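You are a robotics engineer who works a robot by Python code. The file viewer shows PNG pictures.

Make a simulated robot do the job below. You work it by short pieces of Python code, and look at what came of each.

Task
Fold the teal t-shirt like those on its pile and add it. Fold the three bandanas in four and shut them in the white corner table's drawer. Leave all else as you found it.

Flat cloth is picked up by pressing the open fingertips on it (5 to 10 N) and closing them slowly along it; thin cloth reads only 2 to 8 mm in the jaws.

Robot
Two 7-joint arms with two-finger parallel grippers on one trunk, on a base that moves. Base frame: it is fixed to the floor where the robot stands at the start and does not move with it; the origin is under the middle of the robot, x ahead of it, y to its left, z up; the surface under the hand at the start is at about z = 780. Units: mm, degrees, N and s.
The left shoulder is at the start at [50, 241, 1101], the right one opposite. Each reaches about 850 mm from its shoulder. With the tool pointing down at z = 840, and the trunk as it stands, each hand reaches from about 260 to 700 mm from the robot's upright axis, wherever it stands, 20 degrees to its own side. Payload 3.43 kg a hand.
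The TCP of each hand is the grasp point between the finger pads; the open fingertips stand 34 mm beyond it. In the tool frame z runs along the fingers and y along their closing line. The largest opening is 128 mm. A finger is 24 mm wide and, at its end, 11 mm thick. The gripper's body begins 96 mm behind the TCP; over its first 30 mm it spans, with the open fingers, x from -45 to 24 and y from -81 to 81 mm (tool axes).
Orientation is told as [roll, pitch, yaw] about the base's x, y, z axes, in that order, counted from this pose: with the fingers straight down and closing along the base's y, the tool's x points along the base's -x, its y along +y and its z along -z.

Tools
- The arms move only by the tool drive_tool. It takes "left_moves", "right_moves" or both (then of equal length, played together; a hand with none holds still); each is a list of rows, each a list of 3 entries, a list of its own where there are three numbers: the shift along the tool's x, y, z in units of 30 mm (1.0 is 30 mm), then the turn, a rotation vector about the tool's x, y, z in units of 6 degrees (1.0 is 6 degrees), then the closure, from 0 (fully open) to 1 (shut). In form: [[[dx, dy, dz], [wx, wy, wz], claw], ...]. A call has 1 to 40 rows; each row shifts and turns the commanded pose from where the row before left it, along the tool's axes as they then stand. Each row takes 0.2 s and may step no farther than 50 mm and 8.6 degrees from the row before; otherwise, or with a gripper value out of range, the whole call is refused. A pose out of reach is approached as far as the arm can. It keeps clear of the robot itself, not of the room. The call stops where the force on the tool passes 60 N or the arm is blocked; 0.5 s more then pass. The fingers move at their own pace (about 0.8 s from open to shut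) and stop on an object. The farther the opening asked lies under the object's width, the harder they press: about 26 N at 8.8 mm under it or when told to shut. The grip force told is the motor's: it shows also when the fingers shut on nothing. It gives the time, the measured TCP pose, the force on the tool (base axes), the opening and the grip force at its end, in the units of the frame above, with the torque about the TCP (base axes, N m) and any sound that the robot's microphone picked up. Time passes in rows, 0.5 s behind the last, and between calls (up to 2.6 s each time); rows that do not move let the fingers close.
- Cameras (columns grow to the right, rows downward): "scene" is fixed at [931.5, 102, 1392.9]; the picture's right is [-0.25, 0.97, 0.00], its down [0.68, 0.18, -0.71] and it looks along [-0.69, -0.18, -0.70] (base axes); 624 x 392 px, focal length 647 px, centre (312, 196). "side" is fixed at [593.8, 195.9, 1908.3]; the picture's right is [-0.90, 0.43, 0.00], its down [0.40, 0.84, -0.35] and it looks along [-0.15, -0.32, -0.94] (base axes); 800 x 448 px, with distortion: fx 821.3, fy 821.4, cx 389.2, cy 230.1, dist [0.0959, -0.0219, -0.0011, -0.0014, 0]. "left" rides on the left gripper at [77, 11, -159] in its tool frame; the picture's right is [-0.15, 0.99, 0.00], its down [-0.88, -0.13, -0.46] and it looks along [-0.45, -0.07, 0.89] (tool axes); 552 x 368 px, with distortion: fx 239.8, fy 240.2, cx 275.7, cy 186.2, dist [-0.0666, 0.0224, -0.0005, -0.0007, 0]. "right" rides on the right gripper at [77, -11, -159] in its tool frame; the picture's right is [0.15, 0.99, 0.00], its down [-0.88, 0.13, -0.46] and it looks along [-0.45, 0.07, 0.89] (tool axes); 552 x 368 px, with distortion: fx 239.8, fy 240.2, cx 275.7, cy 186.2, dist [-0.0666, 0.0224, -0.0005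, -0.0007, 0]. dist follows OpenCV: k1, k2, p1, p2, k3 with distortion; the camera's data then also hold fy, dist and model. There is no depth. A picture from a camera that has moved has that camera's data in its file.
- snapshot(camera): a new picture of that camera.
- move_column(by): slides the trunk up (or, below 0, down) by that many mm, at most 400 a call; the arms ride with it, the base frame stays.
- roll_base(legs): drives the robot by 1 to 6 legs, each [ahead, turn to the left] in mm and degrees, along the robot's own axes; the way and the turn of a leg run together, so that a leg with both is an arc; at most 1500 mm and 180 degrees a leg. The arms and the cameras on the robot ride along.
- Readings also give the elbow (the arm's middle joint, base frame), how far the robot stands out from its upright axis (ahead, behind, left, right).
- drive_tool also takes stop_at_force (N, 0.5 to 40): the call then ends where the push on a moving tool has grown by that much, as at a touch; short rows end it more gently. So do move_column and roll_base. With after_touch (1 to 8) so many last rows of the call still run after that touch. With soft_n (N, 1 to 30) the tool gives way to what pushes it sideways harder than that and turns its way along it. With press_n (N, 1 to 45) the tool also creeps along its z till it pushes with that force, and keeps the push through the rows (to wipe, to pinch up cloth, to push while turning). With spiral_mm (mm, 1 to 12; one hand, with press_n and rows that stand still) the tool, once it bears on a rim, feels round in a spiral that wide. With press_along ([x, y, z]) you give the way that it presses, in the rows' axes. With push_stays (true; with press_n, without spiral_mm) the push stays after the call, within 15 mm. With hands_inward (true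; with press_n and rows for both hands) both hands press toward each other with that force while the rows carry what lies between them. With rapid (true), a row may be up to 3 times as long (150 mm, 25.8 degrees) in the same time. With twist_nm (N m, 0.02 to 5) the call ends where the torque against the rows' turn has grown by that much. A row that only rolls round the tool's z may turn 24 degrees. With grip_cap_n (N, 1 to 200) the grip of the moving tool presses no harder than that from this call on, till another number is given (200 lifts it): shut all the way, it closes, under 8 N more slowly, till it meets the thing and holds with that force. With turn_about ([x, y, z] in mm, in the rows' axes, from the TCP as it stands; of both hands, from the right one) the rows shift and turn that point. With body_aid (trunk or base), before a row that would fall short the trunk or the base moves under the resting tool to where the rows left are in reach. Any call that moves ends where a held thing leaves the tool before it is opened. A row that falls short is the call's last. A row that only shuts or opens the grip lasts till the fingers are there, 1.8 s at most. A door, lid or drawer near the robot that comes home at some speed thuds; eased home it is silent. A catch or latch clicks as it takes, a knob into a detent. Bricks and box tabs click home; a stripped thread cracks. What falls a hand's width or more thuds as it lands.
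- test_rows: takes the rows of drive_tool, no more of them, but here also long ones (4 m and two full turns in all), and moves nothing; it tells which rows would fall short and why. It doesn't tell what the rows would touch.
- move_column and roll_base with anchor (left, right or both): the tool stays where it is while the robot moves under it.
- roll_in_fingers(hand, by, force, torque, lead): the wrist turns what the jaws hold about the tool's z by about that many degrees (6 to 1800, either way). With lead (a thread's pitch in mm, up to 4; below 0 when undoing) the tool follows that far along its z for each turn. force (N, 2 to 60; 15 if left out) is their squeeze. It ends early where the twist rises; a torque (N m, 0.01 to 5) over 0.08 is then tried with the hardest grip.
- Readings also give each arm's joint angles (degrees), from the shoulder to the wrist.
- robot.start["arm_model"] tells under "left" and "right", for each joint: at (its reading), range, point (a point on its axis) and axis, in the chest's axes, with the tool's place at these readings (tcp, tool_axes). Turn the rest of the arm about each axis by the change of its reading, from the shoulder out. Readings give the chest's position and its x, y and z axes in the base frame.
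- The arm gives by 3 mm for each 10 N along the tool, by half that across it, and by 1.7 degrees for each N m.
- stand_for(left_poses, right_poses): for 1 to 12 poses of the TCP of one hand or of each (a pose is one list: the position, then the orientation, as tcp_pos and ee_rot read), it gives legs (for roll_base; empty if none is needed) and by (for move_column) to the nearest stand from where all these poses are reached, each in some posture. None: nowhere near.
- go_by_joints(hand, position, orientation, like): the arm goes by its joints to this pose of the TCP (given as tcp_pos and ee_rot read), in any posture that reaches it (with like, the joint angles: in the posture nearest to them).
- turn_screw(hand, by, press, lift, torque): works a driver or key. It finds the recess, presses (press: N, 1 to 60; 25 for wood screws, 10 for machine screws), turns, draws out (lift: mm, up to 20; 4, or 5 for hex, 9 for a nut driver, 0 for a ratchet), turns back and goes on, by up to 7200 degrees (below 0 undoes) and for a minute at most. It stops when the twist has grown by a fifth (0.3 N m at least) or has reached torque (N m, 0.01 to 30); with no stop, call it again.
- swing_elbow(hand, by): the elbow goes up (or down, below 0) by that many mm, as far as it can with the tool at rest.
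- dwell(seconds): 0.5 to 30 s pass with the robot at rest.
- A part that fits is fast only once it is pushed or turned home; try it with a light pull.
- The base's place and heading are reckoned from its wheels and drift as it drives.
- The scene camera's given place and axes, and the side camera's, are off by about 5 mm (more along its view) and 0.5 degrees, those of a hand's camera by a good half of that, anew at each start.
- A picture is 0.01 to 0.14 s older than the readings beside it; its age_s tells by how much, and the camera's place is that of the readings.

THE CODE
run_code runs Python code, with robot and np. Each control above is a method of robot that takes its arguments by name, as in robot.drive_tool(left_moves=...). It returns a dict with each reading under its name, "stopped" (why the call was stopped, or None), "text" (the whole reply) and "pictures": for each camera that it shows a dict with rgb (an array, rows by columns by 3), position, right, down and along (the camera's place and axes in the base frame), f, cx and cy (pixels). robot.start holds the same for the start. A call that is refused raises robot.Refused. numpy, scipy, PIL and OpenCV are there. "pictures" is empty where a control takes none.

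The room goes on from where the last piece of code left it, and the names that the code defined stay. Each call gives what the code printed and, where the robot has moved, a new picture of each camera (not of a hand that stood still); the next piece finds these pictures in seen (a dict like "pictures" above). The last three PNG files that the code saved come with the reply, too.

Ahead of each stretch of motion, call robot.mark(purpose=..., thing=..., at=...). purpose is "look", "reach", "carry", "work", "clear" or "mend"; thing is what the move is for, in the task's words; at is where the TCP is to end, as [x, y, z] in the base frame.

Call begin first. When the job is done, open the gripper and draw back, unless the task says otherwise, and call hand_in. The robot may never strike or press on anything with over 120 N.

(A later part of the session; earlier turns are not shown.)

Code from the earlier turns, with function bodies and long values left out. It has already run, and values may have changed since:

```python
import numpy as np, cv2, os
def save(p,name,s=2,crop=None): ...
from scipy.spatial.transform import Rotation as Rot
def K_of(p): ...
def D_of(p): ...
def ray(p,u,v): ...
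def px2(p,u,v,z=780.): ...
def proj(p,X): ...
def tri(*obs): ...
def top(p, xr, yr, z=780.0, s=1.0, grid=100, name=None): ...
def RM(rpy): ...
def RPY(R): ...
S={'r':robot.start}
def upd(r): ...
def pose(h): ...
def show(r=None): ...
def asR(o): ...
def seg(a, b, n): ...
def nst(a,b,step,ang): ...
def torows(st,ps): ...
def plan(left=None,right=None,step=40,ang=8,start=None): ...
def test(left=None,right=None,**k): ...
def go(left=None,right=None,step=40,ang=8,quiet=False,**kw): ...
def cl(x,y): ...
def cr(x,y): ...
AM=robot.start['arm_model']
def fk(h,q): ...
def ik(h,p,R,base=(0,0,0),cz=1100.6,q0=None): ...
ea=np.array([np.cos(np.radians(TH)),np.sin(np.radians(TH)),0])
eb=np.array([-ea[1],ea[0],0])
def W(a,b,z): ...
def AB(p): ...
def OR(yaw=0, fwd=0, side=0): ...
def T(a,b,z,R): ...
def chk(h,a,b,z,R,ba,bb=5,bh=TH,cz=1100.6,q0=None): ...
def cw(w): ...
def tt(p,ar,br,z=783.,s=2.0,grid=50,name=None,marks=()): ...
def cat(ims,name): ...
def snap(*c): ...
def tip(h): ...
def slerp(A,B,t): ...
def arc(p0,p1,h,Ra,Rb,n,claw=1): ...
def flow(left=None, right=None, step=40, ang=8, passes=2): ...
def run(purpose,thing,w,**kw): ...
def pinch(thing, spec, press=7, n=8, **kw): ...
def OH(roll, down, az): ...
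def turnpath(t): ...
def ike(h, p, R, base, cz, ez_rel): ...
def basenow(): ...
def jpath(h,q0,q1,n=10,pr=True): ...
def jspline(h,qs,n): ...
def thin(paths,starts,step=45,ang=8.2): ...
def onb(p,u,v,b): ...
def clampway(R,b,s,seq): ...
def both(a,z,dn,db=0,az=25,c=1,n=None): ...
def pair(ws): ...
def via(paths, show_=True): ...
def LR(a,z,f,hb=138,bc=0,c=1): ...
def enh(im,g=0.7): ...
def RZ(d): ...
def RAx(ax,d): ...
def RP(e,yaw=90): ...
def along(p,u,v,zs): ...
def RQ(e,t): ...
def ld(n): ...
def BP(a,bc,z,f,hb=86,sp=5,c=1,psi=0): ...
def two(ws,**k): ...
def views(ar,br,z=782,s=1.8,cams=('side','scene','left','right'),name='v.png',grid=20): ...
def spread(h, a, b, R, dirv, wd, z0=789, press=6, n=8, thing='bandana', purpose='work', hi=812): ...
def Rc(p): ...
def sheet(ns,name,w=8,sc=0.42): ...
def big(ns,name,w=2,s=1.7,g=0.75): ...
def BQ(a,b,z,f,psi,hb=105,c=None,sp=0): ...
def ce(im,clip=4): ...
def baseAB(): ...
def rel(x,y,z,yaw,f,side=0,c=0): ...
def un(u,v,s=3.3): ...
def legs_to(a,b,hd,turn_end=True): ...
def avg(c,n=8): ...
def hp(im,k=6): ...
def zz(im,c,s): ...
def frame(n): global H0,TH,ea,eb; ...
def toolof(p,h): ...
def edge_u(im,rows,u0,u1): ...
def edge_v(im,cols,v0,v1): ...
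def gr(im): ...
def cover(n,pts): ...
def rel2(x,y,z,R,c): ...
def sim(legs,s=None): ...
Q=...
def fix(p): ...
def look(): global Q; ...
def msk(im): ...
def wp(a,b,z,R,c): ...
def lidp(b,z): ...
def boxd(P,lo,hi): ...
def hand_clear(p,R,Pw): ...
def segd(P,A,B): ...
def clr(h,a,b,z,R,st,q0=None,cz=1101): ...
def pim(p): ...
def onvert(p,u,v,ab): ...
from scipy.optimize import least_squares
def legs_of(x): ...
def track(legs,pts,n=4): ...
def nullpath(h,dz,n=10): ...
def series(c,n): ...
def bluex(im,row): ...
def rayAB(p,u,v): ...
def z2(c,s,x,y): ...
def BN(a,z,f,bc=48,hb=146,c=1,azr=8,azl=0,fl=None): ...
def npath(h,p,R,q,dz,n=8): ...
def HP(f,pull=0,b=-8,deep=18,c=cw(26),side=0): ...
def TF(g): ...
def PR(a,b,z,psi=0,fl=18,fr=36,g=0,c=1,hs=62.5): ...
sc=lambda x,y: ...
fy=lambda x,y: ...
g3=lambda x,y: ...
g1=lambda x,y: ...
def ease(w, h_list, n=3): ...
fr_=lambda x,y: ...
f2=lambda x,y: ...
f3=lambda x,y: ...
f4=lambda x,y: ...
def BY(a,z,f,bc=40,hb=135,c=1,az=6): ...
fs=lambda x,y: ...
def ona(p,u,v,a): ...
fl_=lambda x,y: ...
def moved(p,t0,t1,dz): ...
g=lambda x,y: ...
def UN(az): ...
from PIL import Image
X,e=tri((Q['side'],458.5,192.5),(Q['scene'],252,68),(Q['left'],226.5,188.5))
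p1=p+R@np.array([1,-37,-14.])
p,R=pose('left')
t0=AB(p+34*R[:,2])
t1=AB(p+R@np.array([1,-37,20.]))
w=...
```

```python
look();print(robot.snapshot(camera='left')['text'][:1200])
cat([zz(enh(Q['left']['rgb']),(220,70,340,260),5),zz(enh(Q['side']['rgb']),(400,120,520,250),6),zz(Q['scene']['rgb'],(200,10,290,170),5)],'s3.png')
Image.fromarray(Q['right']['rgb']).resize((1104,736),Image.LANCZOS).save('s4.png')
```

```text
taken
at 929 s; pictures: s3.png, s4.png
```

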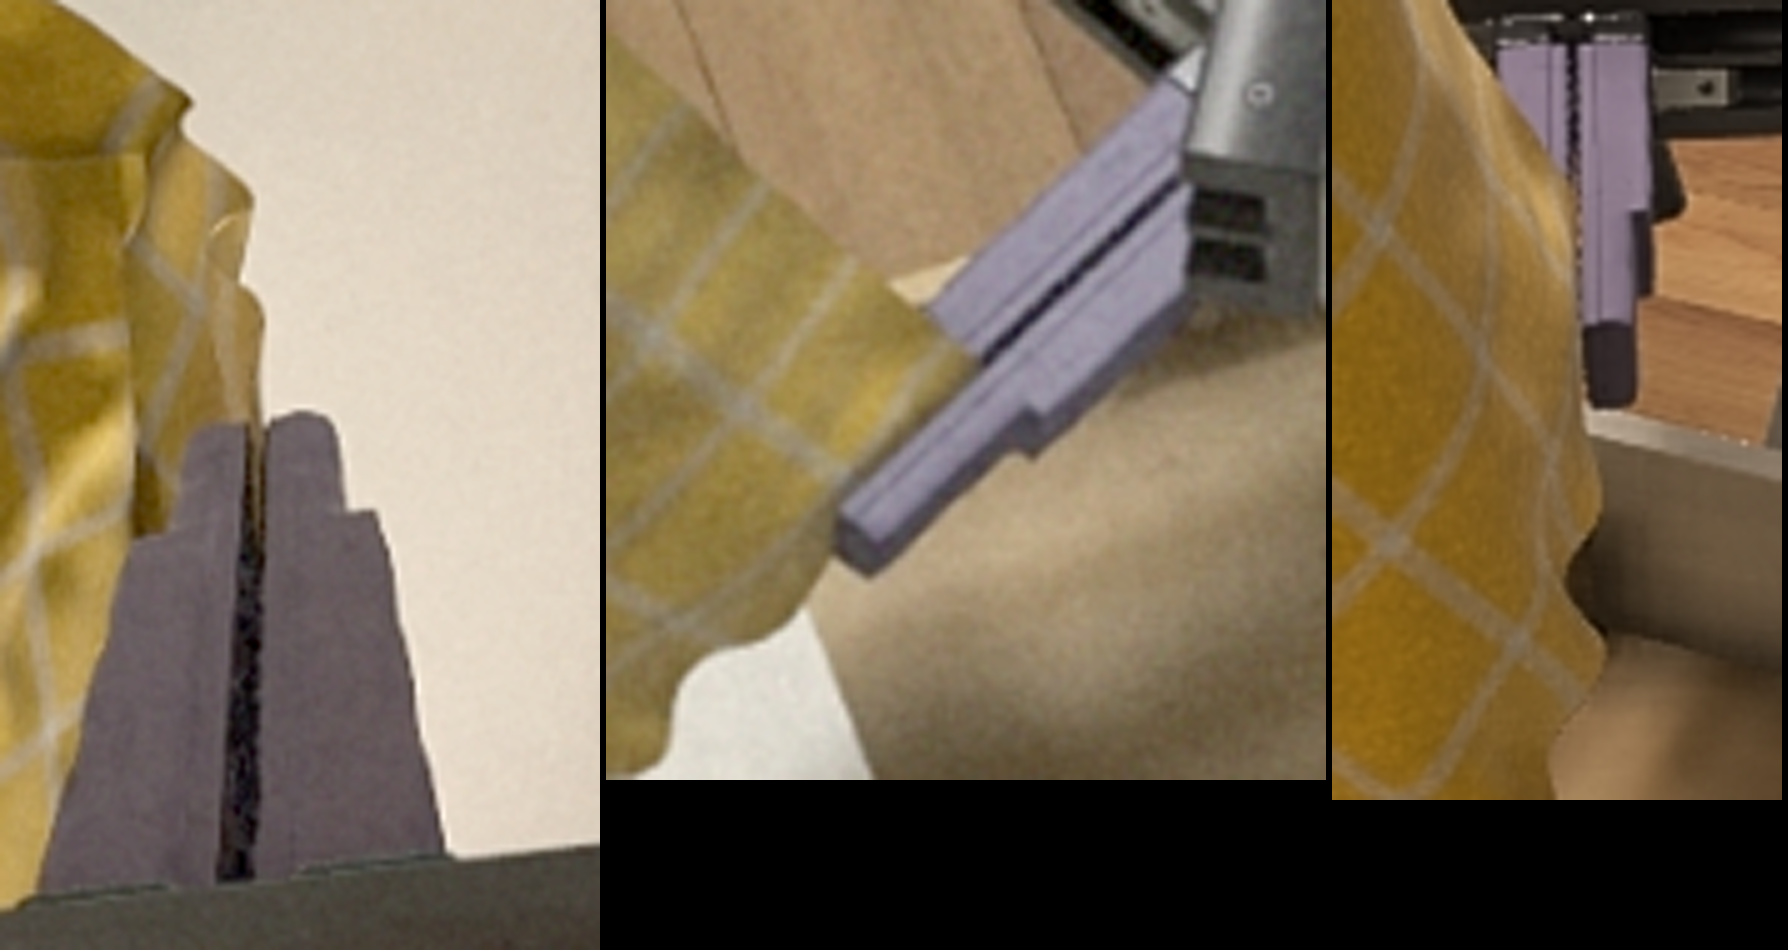

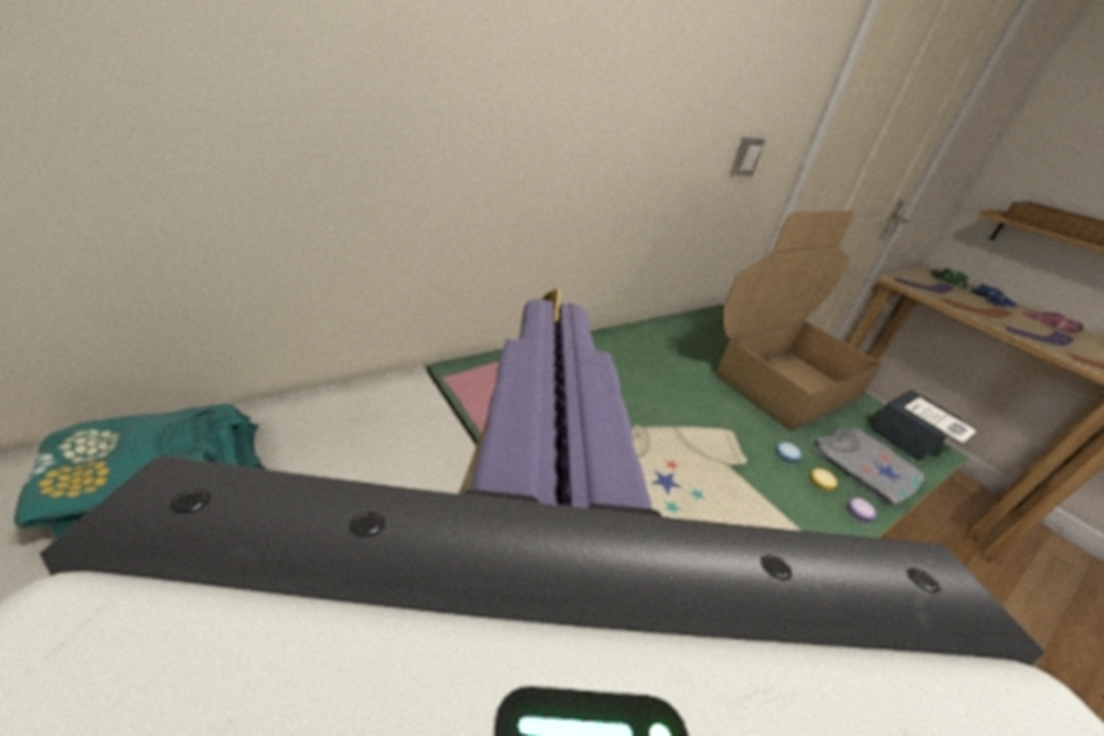

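```python
def BYe(a,z,f,bc=50,hb=136,c=1,azl=0,azr=60,yr=-90,fr=None,da=0):
    return wp(a,bc+hb,z,RZ(azl)@OR(-90,f),c),wp(a+da,bc-hb,z,RZ(azr)@OR(yr,f if fr is None else fr),c)
tl,tr=tip('left'),tip('right');m0=(tl+tr)/2;d0=(tl-tr);L0=np.linalg.norm(d0);d0/=L0;print(L0)
Rl0,Rr0=pose('left')[1],pose('right')[1]
def spreadpath(m1=(-25,50,1135),Lf=268,fl=58,azl=0,azr=62,yr=-140,fr=70,n=8):
    ws=[]
    ang=np.arccos(d0@[0,1,0])
    for t in np.linspace(0,1,n+1)[1:]:
        d=(np.sin((1-t)*ang)*d0+np.sin(t*ang)*np.array([0,1,0]))/np.sin(ang)
        m=m0+(np.array(m1)-m0)*t+np.array([15,0,22])*np.sin(np.pi*t)
        L=L0+(Lf-L0)*min(1,2.5*t)
        l=m+d*L/2;r_=m-d*L/2
        Rl=RZ(26+(azl-26)*t)@OR(-90*t,90+(fl-90)*t)
        Rr=RZ(-34+(azr+34)*t)@OR(-180+(yr+180)*t,82+(fr-82)*t)
        ws.append((wp(*l,Rl,1),wp(*r_,Rr,1)))
    return ws
ws=spreadpath()
w=two(ws,step=30,ang=7,passes=1);m=plan(w['left'],w['right'],48,8.4);print(len(m['left_moves']),robot.test_rows(**m)['text'])
lay=[BYe(-45,1060,54,yr=-135,fr=68,azr=62),BYe(30,1035,56,yr=-135,fr=66,azr=58),BYe(130,985,60,yr=-135,fr=66,azr=54),BYe(255,925,64,yr=-130,fr=66,azr=48),BYe(215,900,63,yr=-115,azr=52),BYe(130,878,60,yr=-100,azr=65),BYe(68,832,57,azr=75),BYe(44,802,55,azr=80)]
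def chk(ws,q=None):
    bs,cz=basenow();q=q or {h:S['r'][h+'_joint angles'] for h in('left','right')}
    for x in ws:
        s=''
        for h,y in zip(('left','right'),x):
            if y is None: continue
            q[h],e,pts=ik(h,y[0],y[1],bs,cz,q[h]);s+=' %s %s e%.0f %s |'%(h[0],AB(y[0]+34*y[1][:,2]).round(),e,q[h].round().astype(int))
        print(s)
    return q
q=chk(ws+lay)
print({h:AM[h]['range'] for h in AM if h in('left','right')})
```

```text
280.3680126756014
21 left hand would fall short: row 14, 15, 16, 17, 18, 19, 20, 21 (row 14: the arm would meet the robot's body; short by 4.0 mm and 1.0 degrees; another posture of the arm reaches the last pose; with body_aid the robot looks for a place from which the rows are in reach)
right hand would fall short: row 18, 19, 20 (row 18: joint 7 at its end (1 is at the shoulder); short by 6.0 mm and 3.0 degrees; another posture of the arm reaches the last pose; with body_aid the robot looks for a place from which the rows are in reach)
 l [ 12. -34. 995.] e0 [  35  -10  -63  105  -61 -103   44] | r [  70. -128. 1249.] e0 [ 143    5 -111   95   63  -93  -82] |
 l [  11.    6. 1017.] e0 [  37   -4  -59  117  -52 -106   25] | r [  64. -130. 1247.] e0 [ 145   16 -110  106   61  -83  -89] |
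 l [   9.   43. 1039.] e0 [  41    1  -53  127  -41 -111    8] | r [  55. -130. 1240.] e0 [ 145   27 -110  114   58  -71  -99] |
 l [   5.   78. 1061.] e0 [  42    2  -42  134  -32 -113  -14] | r [  44. -127. 1229.] e0 [ 145   37 -110  120   58  -58 -112] |
 l [  -0.  110. 1081.] e0 [  40   -9  -25  138  -31 -113  -46] | r [  30. -122. 1211.] e0 [ 144   46 -112  123   60  -44 -128] |
 l [  -7.  139. 1100.] e10 [  43  -21  -10  139  -32 -113  -78] | r [  13. -113. 1189.] e0 [ 144   52 -116  123   70  -30 -150] |
 l [ -16.  163. 1118.] e41 [  46  -21   -2  139  -27 -113  -96] | r [  -5. -101. 1163.] e8 [ 161   43 -145  123   86   -1 -170] |
 l [ -25.  184. 1135.] e73 [  50  -21    5  136  -24 -113 -112] | r [ -25.  -84. 1135.] e0 [ 155   44 -145  118   24   15 -121] |
 l [ -45.  186. 1060.] e62 [  37  -21    4  142  -23 -113 -112] | r [ -45.  -86. 1060.] e0 [ 145   50 -142  126   17    6 -130] |
 l [  30.  186. 1035.] e6 [  44  -21   11  131  -19 -113 -114] | r [  30.  -86. 1035.] e0 [ 135   43 -138  113   18    6 -131] |
 l [130. 186. 985.] e0 [  40  -20   15  114  -13  -89 -112] | r [130. -86. 985.] e0 [ 117   35 -131   92   18    9 -134] |
 l [255. 186. 925.] e0 [  45  -15   19   83   -8  -60 -109] | r [255. -86. 925.] e0 [  99   18 -128   54   18   20 -137] |
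 l [215. 186. 900.] e0 [  37  -17   18   93   -7  -63 -111] | r [215. -86. 900.] e0 [  99   23 -126   63   10   18 -150] |
 l [130. 186. 878.] e0 [  25  -21   16  112   -7  -72 -113] | r [130. -86. 878.] e0 [ 100   32 -125   76    1   25 -167] |
 l [ 68. 186. 832.] e0 [  12  -21   14  121   -4  -73 -114] | r [ 68. -86. 832.] e0 [  91   37 -114   80  -21   31 -170] |
 l [ 44. 186. 802.] e0 [   6  -21   14  123   -3  -71 -114] | r [ 44. -86. 802.] e0 [  85   38 -110   79  -28   35 -170] |
{'left': [[-66.0, 170.0], [-23.0, 147.0], [-147.0, 147.0], [2.0, 144.0], [-164.0, 164.0], [-115.0, 115.0], [-172.0, 172.0]], 'right': [[-66.0, 170.0], [-23.0, 147.0], [-147.0, 147.0], [2.0, 144.0], [-164.0, 164.0], [-115.0, 115.0], [-172.0, 172.0]]}
at 929 s; pictures: scene, left, side
```

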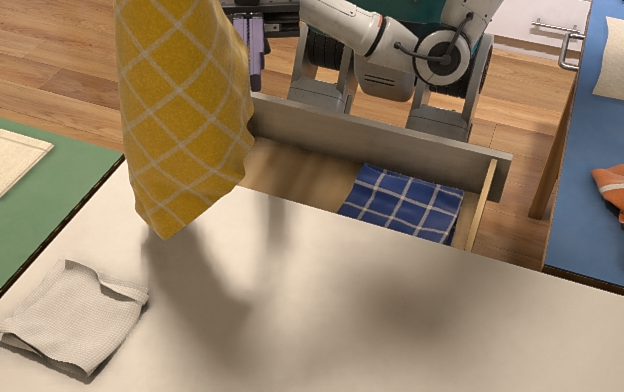

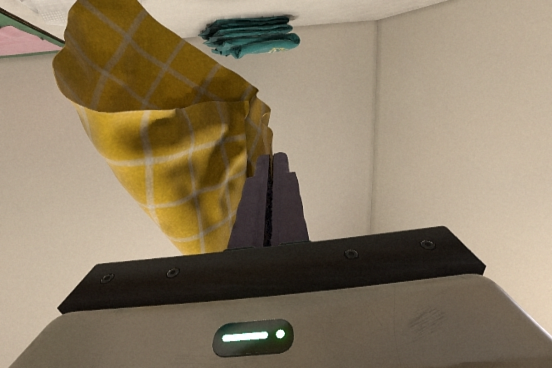

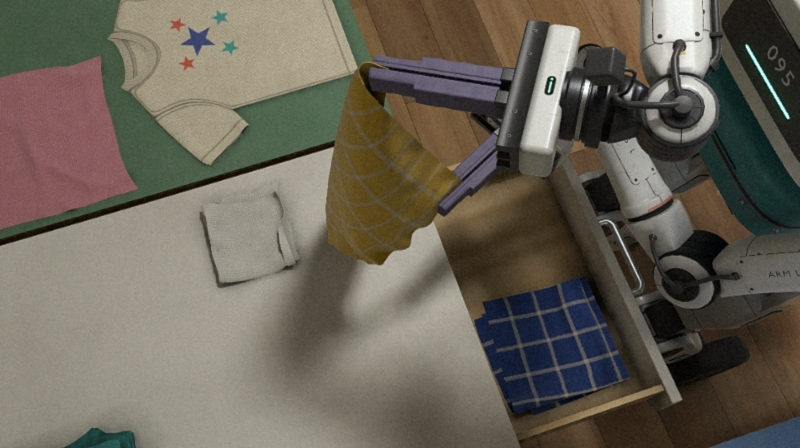

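```python
import time,re
def tst(ws,hands=('left','right')):
    w={h:[x[i] for x in ws] for i,h in enumerate(('left','right')) if h in hands}
    m=plan(w.get('left'),w.get('right'),1e4,1e3)
    tx=robot.test_rows(**m)['text'];return re.sub(r'; (another|with body|the last).*?\)',')',tx)
t0_=time.time()
for fl in (70,80,88):
  for azl in (0,-15):
    ws=spreadpath(fl=fl,azl=azl,m1=(-20,50,1130))
    lay=[BYe(-40,1065,fl,azl=azl),BYe(30,1035,min(fl,74),azl=azl),BYe(130,985,66,azl=azl/2),BYe(255,925,64),BYe(215,900,63),BYe(130,878,60),BYe(68,832,57),BYe(44,802,55)]
    print(fl,azl,tst(ws+lay,('left',)))
print(time.time()-t0_)
for fr,yr,azr in ((82,-180,60),(82,-160,60),(85,-150,55),(70,-160,60),(60,-150,55),(55,-130,60),(90,-140,60)):
    ws=spreadpath(fr=fr,yr=yr,azr=azr,m1=(-20,50,1130))
    lay=[BYe(-40,1065,54,yr=yr,fr=fr,azr=azr),BYe(30,1035,56,yr=yr,fr=(fr+66)/2,azr=56),BYe(130,985,60,yr=-140,fr=66,azr=54),BYe(255,925,64,yr=-130,fr=66,azr=48),BYe(215,900,63,yr=-115,azr=52),BYe(130,878,60,yr=-100,azr=62),BYe(68,832,57,azr=68),BYe(44,802,55,azr=70)]
    print(fr,yr,azr,tst(ws+lay,('right',)))
```

```text
70 0 left hand would fall short: row 7, 8, 9, 10, 15 (row 7: joint 4, 6 at its end (1 is at the shoulder); short by 26.0 mm and 9.0 degrees)
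70 -15 left hand would fall short: row 5, 6, 7, 8, 9, 10 (row 5: joint 4 at its end (1 is at the shoulder); short by 8.0 mm and 3.0 degrees)
80 0 left hand would fall short: row 6, 7, 8, 9, 10 (row 6: joint 4 at its end (1 is at the shoulder); short by 21.0 mm and 7.0 degrees)
80 -15 left hand would fall short: row 5, 6, 7, 8, 9, 10 (row 5: joint 4 at its end (1 is at the shoulder); short by 17.0 mm and 5.0 degrees)
88 0 left hand would fall short: row 6, 7, 8, 9, 10 (row 6: joint 4 at its end (1 is at the shoulder); short by 23.0 mm and 8.0 degrees)
88 -15 left hand would fall short: row 5, 6, 7, 8, 9, 10 (row 5: joint 4 at its end (1 is at the shoulder); short by 17.0 mm and 5.0 degrees)
0.6936428546905518
82 -180 60 every row is in reach
82 -160 60 every row is in reach
85 -150 55 every row is in reach
70 -160 60 right hand would fall short: row 8, 9, 10 (row 8: joint 7 at its end (1 is at the shoulder); short by 22.0 mm and 9.0 degrees)
60 -150 55 right hand would fall short: row 8, 9, 10, 11 (row 8: joint 7 at its end (1 is at the shoulder); short by 30.0 mm and 13.0 degrees)
55 -130 60 right hand would fall short: row 7, 8, 9, 10, 11 (row 7: joint 7 at its end (1 is at the shoulder); short by 30.0 mm and 17.0 degrees)
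90 -140 60 every row is in reach
at 929 s; pictures: scene, side
```

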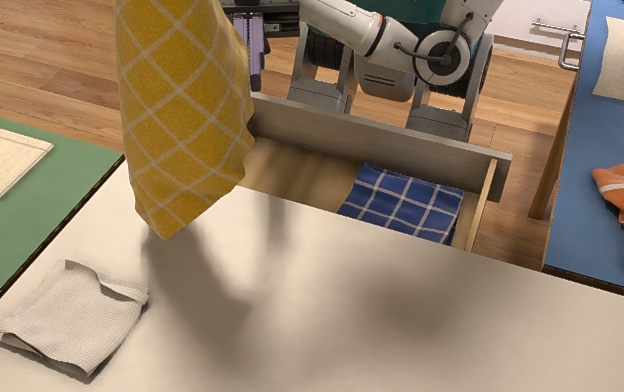

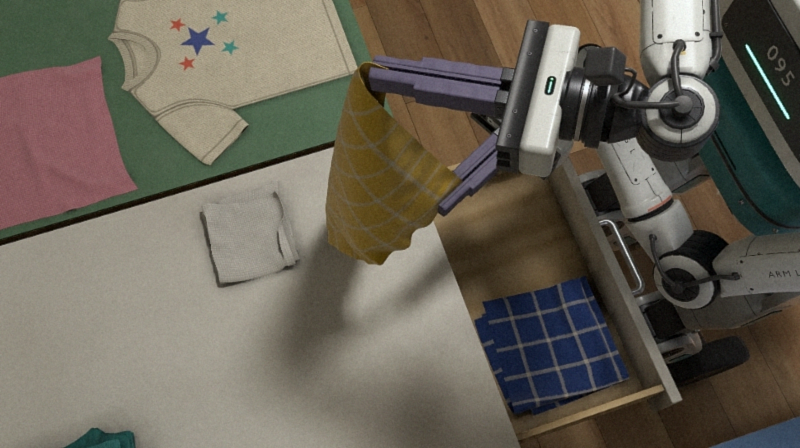

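```python
def nullp(h,p,R,q,dz,n=8):
    bs,cz=basenow();q=np.array(q,float)
    B=RZ(bs[2]);pc=B.T@(p-[bs[0],bs[1],cz]);Rc_=B.T@R;lo,hi=np.array(AM[h]['range']).T
    z0=fk(h,q)[2][3][2]
    for k in range(n+1):
        def f(x):
            a,A,pts=fk(h,x);return np.r_[a-pc,Rot.from_matrix(A.T@Rc_).as_rotvec()*300,(pts[3][2]-z0-dz*k/n)*0.3,(x-q)*0.01]
        s=least_squares(f,np.clip(q,lo+1,hi-1),bounds=(lo,hi));q=s.x;print(q.round(),fk(h,q)[2][3].round(),round(np.linalg.norm(s.fun[:6]),1))
    return q
q=nullp('left',*pose('left'),S['r']['left_joint angles'],400)
bs,cz=basenow()
x=wp(45,110,1080,RZ(-8)@OR(-60,78),1)
q0,e,_=ik('left',x[0],x[1],bs,cz,[40,-9,-25,138,-31,-113,-46]);print()
q=nullp('left',x[0],x[1],q0,500)
```

```text
[  33.  -17.  -66.   89.  -69. -102.   64.] [ 218.  135. -239.] 0.0
[  48.  -12.  -78.   89.  -51. -115.   72.] [ 276.  158. -196.] 0.6
[  49.  -12.  -79.   89.  -49. -115.   73.] [ 280.  158. -192.] 4.9
[  51.  -12.  -79.   88.  -48. -115.   74.] [ 284.  159. -187.] 9.5
[  52.  -12.  -80.   87.  -46. -115.   75.] [ 289.  160. -181.] 14.6
[  54.  -11.  -81.   87.  -43. -115.   77.] [ 294.  161. -174.] 20.4
[  56.  -11.  -83.   86.  -40. -115.   79.] [ 301.  163. -165.] 27.6
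[  60.  -10.  -85.   85.  -34. -115.   83.] [ 312.  167. -149.] 38.5
[ 110.  -23. -126.   93.   49. -115.  139.] [316. 105.  84.] 15.3

[ 31.  -1.  -8. 138.   1. -91. -57.] [ 227.  231. -255.] 0.0
[ 41.  31. -25. 138.  13. -87. -23.] [ 241.  392. -192.] 0.0
[ 52.  44. -39. 138.  17. -82.  -7.] [ 241.  449. -130.] 0.0
[ 67.  54. -56. 138.  19. -78.   6.] [236. 480. -67.] 0.0
[ 87.  58. -78. 138.  21. -74.  19.] [229. 495.  -5.] 0.0
[ 110.   58. -103.  138.   21.  -69.   31.] [221. 494.  58.] 0.0
[ 130.   53. -125.  138.   20.  -65.   44.] [210. 479. 120.] 0.0
[ 145.   43. -142.  138.   18.  -60.   59.] [196. 445. 183.] 0.0
[ 150.   37. -147.  138.   19.  -59.   66.] [192. 420. 210.] 4.8
at 929 s; pictures: none, as the robot has not moved
```

```python
for a1,z1,fl,azl in ((50,1120,78,-5),(60,1120,70,-10),(50,1120,60,-20),(40,1120,75,0),(70,1120,55,-20)):
    ws=spreadpath(fl=fl,azl=azl,m1=(a1,40,z1),fr=84,yr=-155,azr=58)
    lay=[BYe(-35,1075,56,azl=azl,fr=84,yr=-155,azr=58),BYe(30,1035,58,azl=azl/2,fr=75,yr=-150,azr=56),BYe(130,985,60,yr=-140,fr=66,azr=54),BYe(255,925,64,yr=-130,fr=66,azr=48),BYe(215,900,63,yr=-115,azr=52),BYe(130,878,60,yr=-100,azr=62),BYe(68,832,57,azr=68),BYe(44,802,55,azr=70)]
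    print(a1,z1,fl,azl,tst(ws+lay))
```

```text
50 1120 78 -5 every row is in reach
60 1120 70 -10 every row is in reach
50 1120 60 -20 every row is in reach
40 1120 75 0 every row is in reach
70 1120 55 -20 every row is in reach
at 929 s; pictures: scene, side
```

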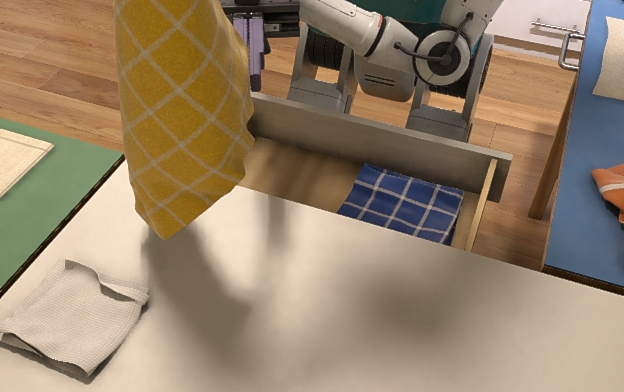

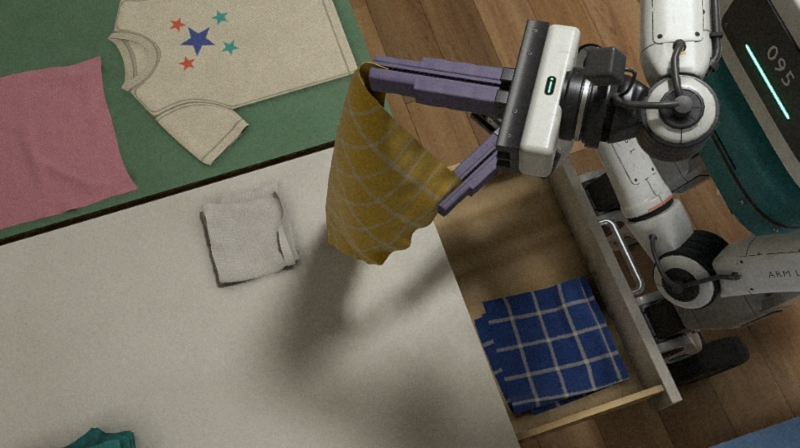

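```python
ws=spreadpath(fl=74,azl=0,m1=(40,42,1128),fr=84,yr=-155,azr=58)
w=ease(two(ws,step=30,ang=7,passes=1),None)
r=run('work','yellow bandana',w)
print(np.linalg.norm(tip('left')-tip('right')))
```

```text
t 932.8 stopped: None base [-136.4, -36.5, -9.2] chest [-138.3, -36.6, 1100.9]
  left [417.9, 111.7, 1137.6] [74.2, 0.0, -99.1] F [-0.6, -1.4, -1.6] w 1.9 gf 4.0 q [53.8, 36.3, -21.2, 135.5, 23.4, -99.9, -50.5] el [191.0, 334.0, 966.0]
  right [386.0, -184.8, 1131.2] [76.5, 64.5, -53.2] F [-1.0, 1.4, 2.6] w 1.9 gf 26.0 q [116.9, 56.1, -112.8, 112.5, 10.4, 5.5, -112.3] el [2.0, -554.0, 1179.0]
  > left joints allow a turn about the tool's z of: [150.0, -140.0]
  > right joints allow a turn about the tool's z of: [340.0, -140.0]
  > stops so far: 1
tips [  39.4  176.6 1128.3] [  40.9  -92.5 1127.8]
269.0874118144036
at 933 s; pictures: scene, right, left, side
```

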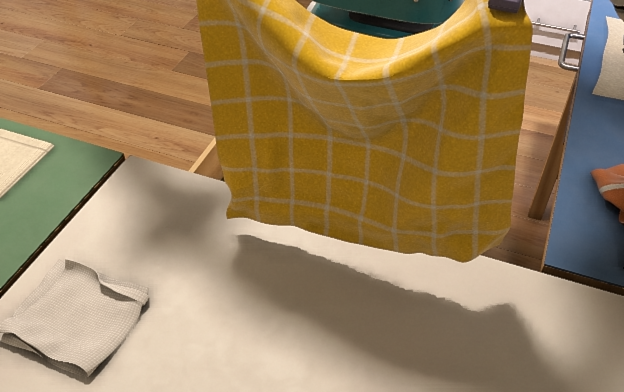

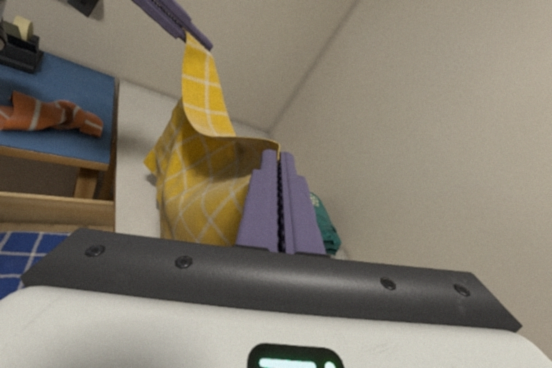

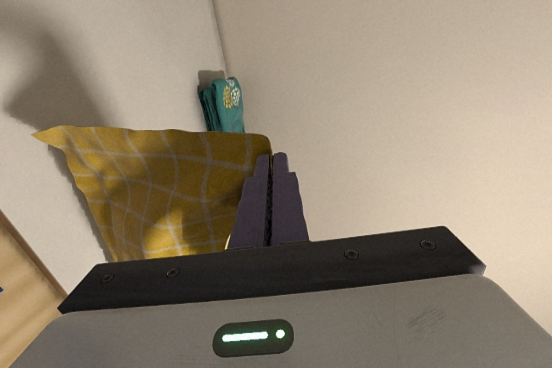

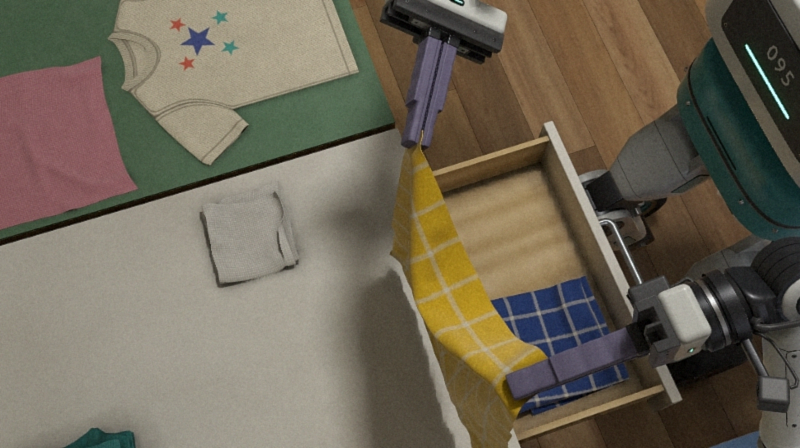

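```python
look()
cat([zz(Q['side']['rgb'],(380,120,580,448),3),zz(Q['scene']['rgb'],(190,0,550,280),3)],'s1.png')
cat([zz(enh(Q['right']['rgb']),(120,0,340,260),4),zz(enh(Q['left']['rgb']),(20,100,320,280),3)],'s2.png')
```

```text
at 934 s; pictures: s1.png, s2.png
```

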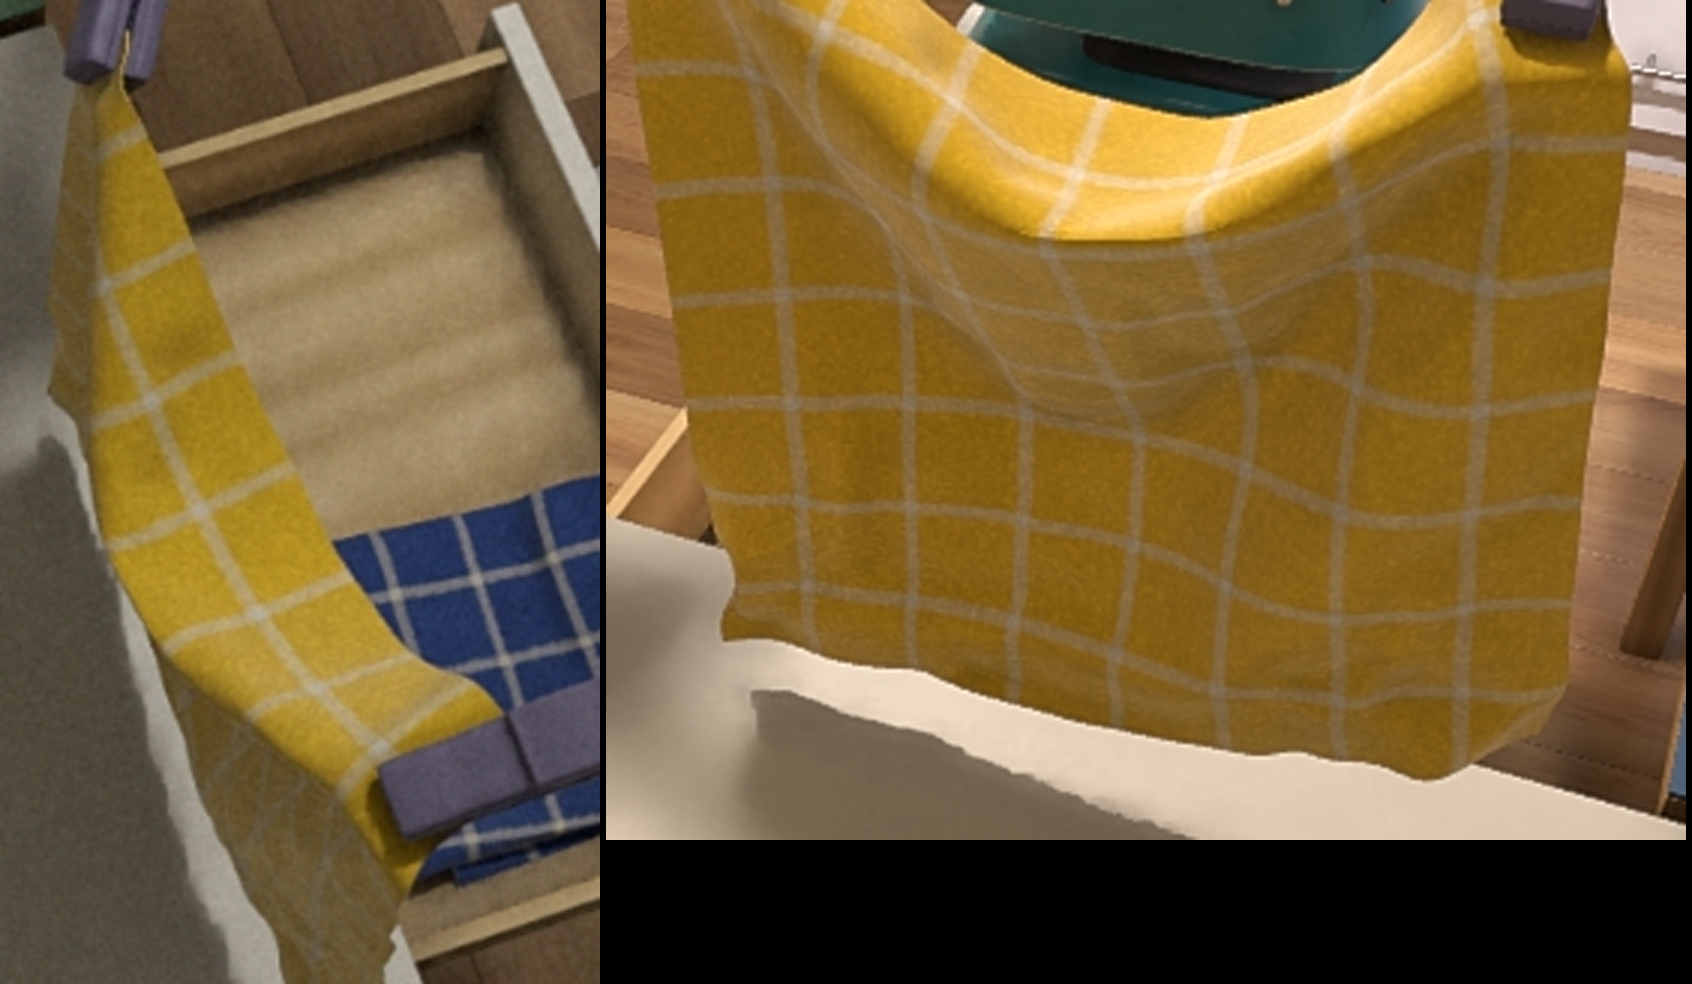

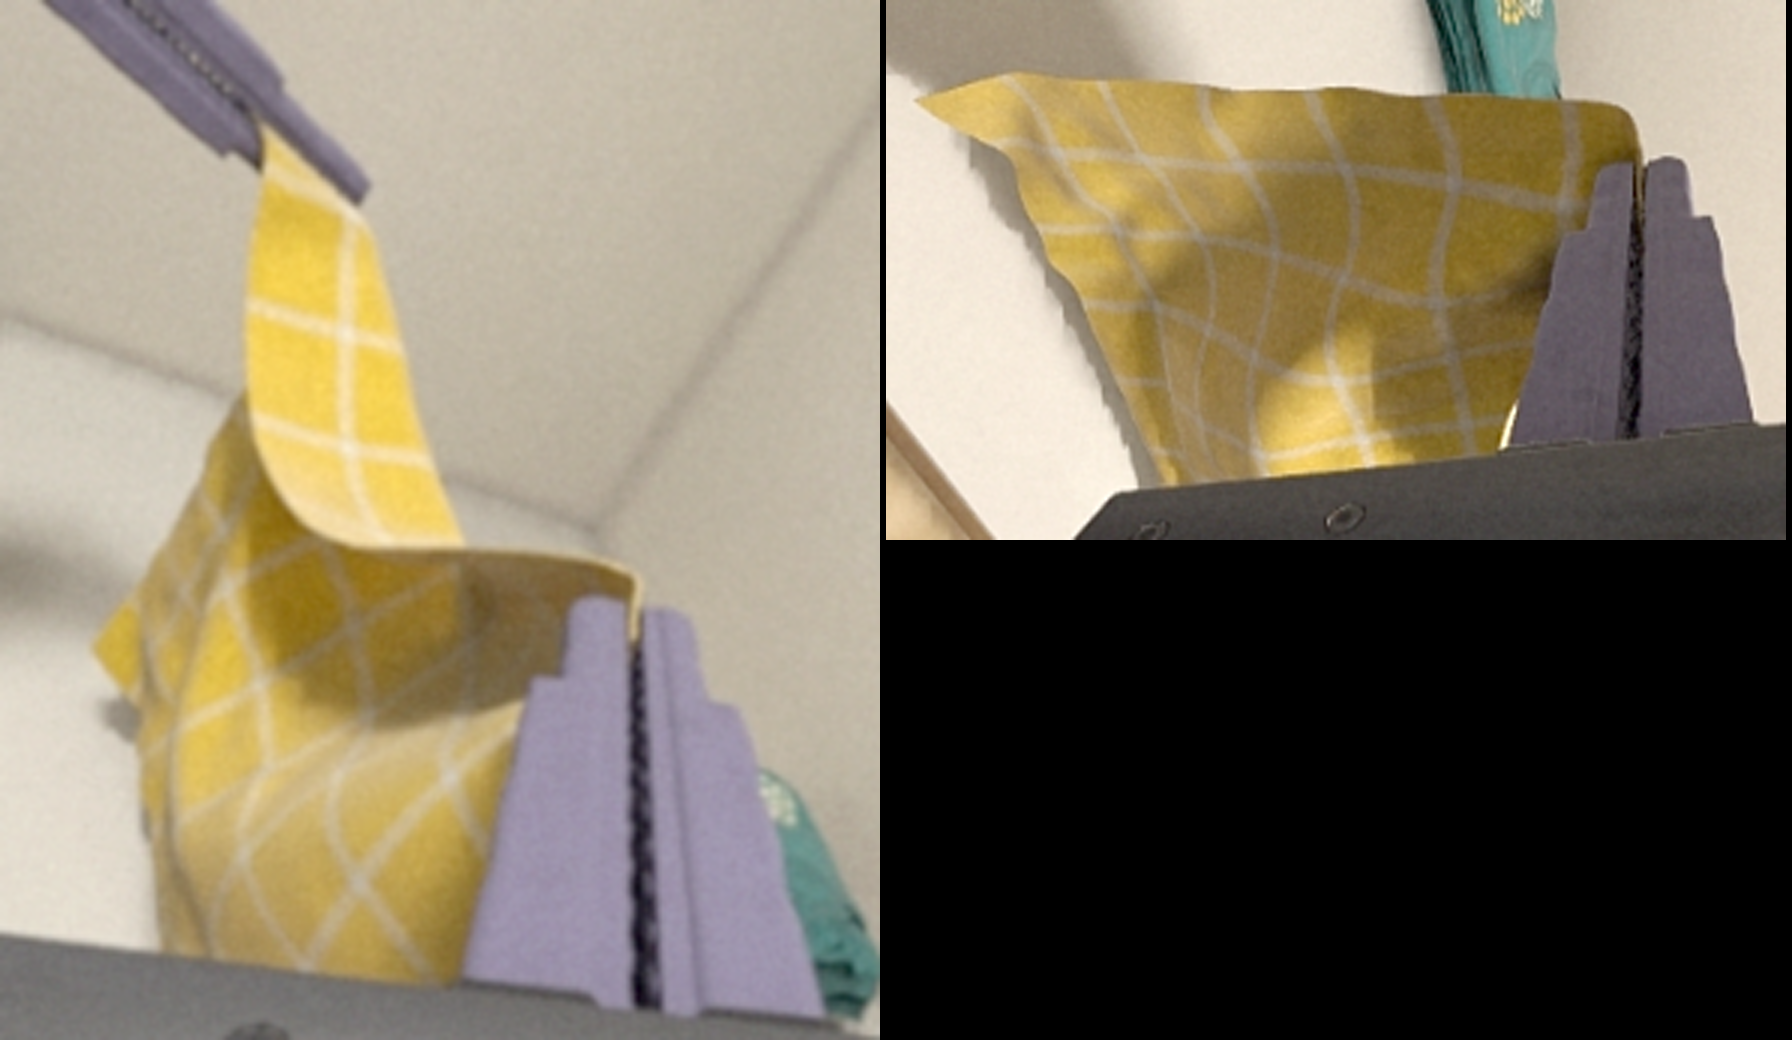

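```python
def Y2(al,zl,fl,ar,zr,fr,yr,azr,azl=0,bc=50,hb=148,c=1):
    return wp(al,bc+hb,zl,RZ(azl)@OR(-90,fl),c),wp(ar,bc-hb,zr,RZ(azr)@OR(yr,fr),c)
lay=[Y2(-5,1112,64,-10,1125,84,-155,60,hb=142,bc=46),Y2(-30,1085,56,-38,1102,84,-155,62),Y2(-32,1050,54,-40,1070,84,-155,62),Y2(25,1022,54,28,1042,76,-152,58),Y2(120,972,56,132,988,68,-145,55),Y2(200,935,60,215,950,66,-138,50),Y2(238,916,62,256,930,66,-134,48)]
back=[Y2(225,892,62,215,900,63,-115,52),Y2(155,872,60,130,878,60,-100,62),Y2(90,830,57,62,832,57,-90,68),Y2(62,802,55,34,802,55,-90,70)]
print(tst(lay+back))
w=ease(two(lay,step=24,ang=6,passes=1),None);m=plan(w['left'],w['right'],48,8.4);print(len(m['left_moves']),robot.test_rows(**m)['text'])
```

```text
every row is in reach
24 every row is in reach
at 934 s; pictures: scene, side
```

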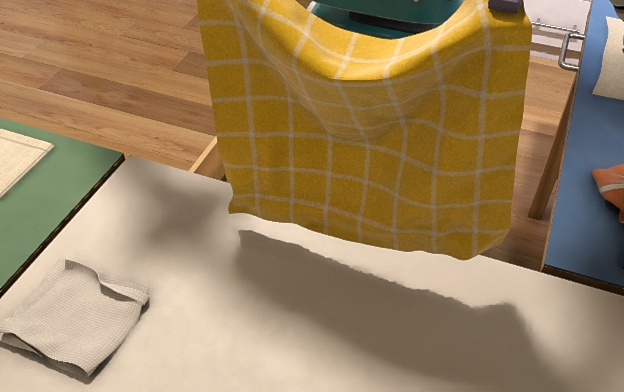

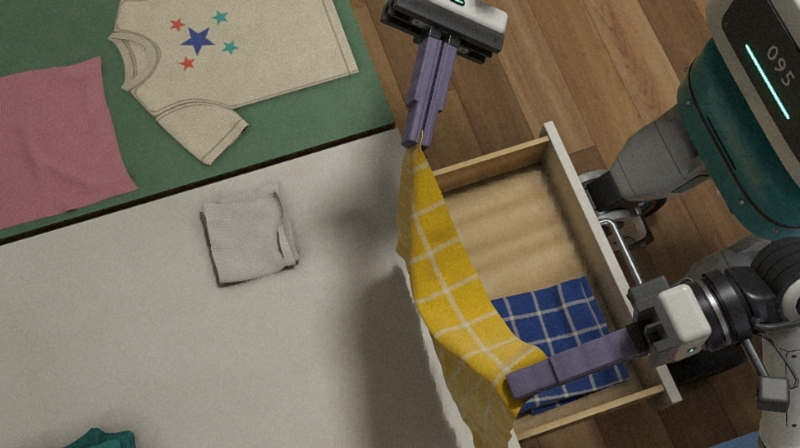

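```python
lay1=[Y2(-10,1114,64,-15,1127,84,-155,60,hb=142,bc=46),Y2(-36,1092,55,-46,1110,84,-155,62,hb=147),Y2(-38,1052,52,-48,1072,84,-155,62)]
print(tst(lay1+lay[3:]+back))
w=ease(two(lay1,step=18,ang=5,passes=1),None)
r=run('work','yellow bandana',w)
```

```text
every row is in reach
t 936.8 stopped: None base [-136.4, -36.5, -9.2] chest [-138.3, -36.5, 1100.3]
  left [350.6, 144.6, 1072.7] [51.7, 0.1, -99.4] F [-0.4, -0.6, -1.3] w 1.9 gf 3.4 q [66.6, 58.0, -31.9, 139.4, 59.3, -104.3, -31.6] el [154.0, 421.0, 1047.0]
  right [298.6, -176.7, 1075.6] [75.7, 64.2, -50.5] F [-1.3, 2.0, 3.3] w 1.9 gf 26.2 q [107.3, 68.8, -109.2, 130.0, 5.4, 1.6, -117.9] el [-49.0, -581.0, 1133.0]
  > left joints allow a turn about the tool's z of: [150.0, -210.0]
  > right joints allow a turn about the tool's z of: [360.0, -140.0]
  > stops so far: 1
tips [ -38.4  198.  1051.6] [ -48.4  -97.7 1071.9]
at 937 s; pictures: scene, right, left, side
```

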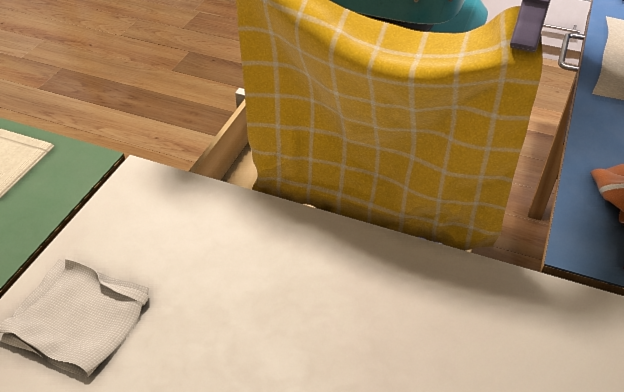

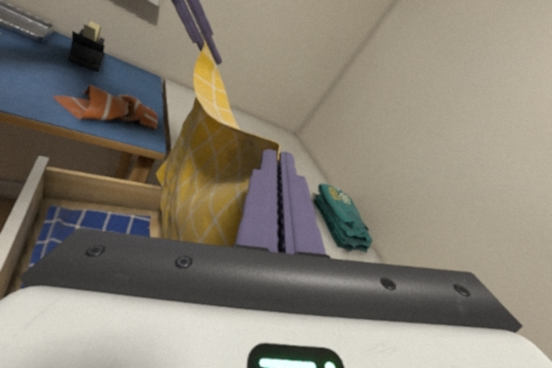

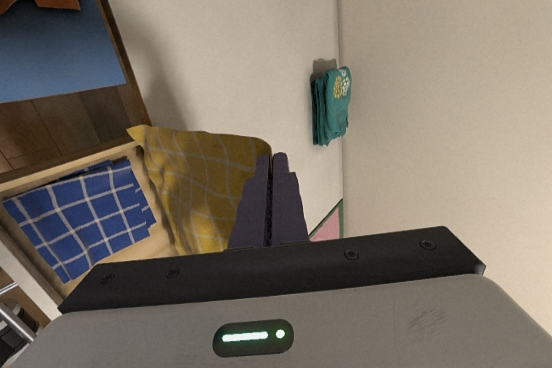

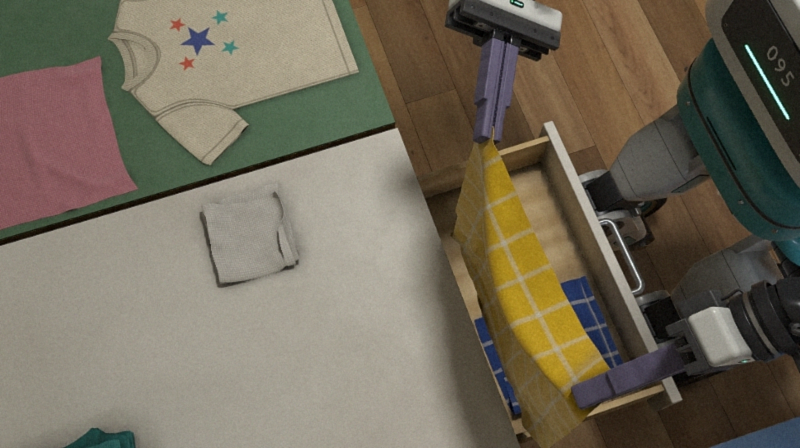

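```python
lay2=[Y2(25,1022,54,28,1042,76,-152,58,hb=151),Y2(120,972,56,132,988,68,-145,55,hb=152),Y2(200,935,60,215,950,66,-138,50,hb=152),Y2(240,914,62,258,928,66,-134,48,hb=152)]
w=ease(two(lay2,step=22,ang=5,passes=1),None)
r=run('work','yellow bandana',w)
look();views((-40,330),(-160,260),782,1.8,('side','scene'),'s3.png')
```

```text
t 941.6 stopped: None base [-136.4, -36.5, -9.2] chest [-138.3, -36.5, 1101.6]
  left [623.0, 104.5, 930.6] [61.7, 0.2, -99.4] F [-0.3, 0.3, -0.5] w 1.9 gf 3.5 q [56.5, 36.7, -48.6, 85.5, 23.4, -55.4, -48.2] el [197.0, 329.0, 971.0]
  right [597.1, -222.6, 942.1] [58.2, 39.4, -72.7] F [-2.8, 0.6, 1.4] w 1.9 gf 26.5 q [95.5, 21.4, -118.5, 52.3, -1.1, 21.2, -121.7] el [148.0, -425.0, 1120.0]
  > left joints allow a turn about the tool's z of: [190.0, -210.0]
  > right joints allow a turn about the tool's z of: [320.0, -80.0]
  > stops so far: 1
tips [240.2 202.5 914.5] [ 258.3 -101.4  928.3]
at 942 s; pictures: scene, right, left, side, s3.png
```

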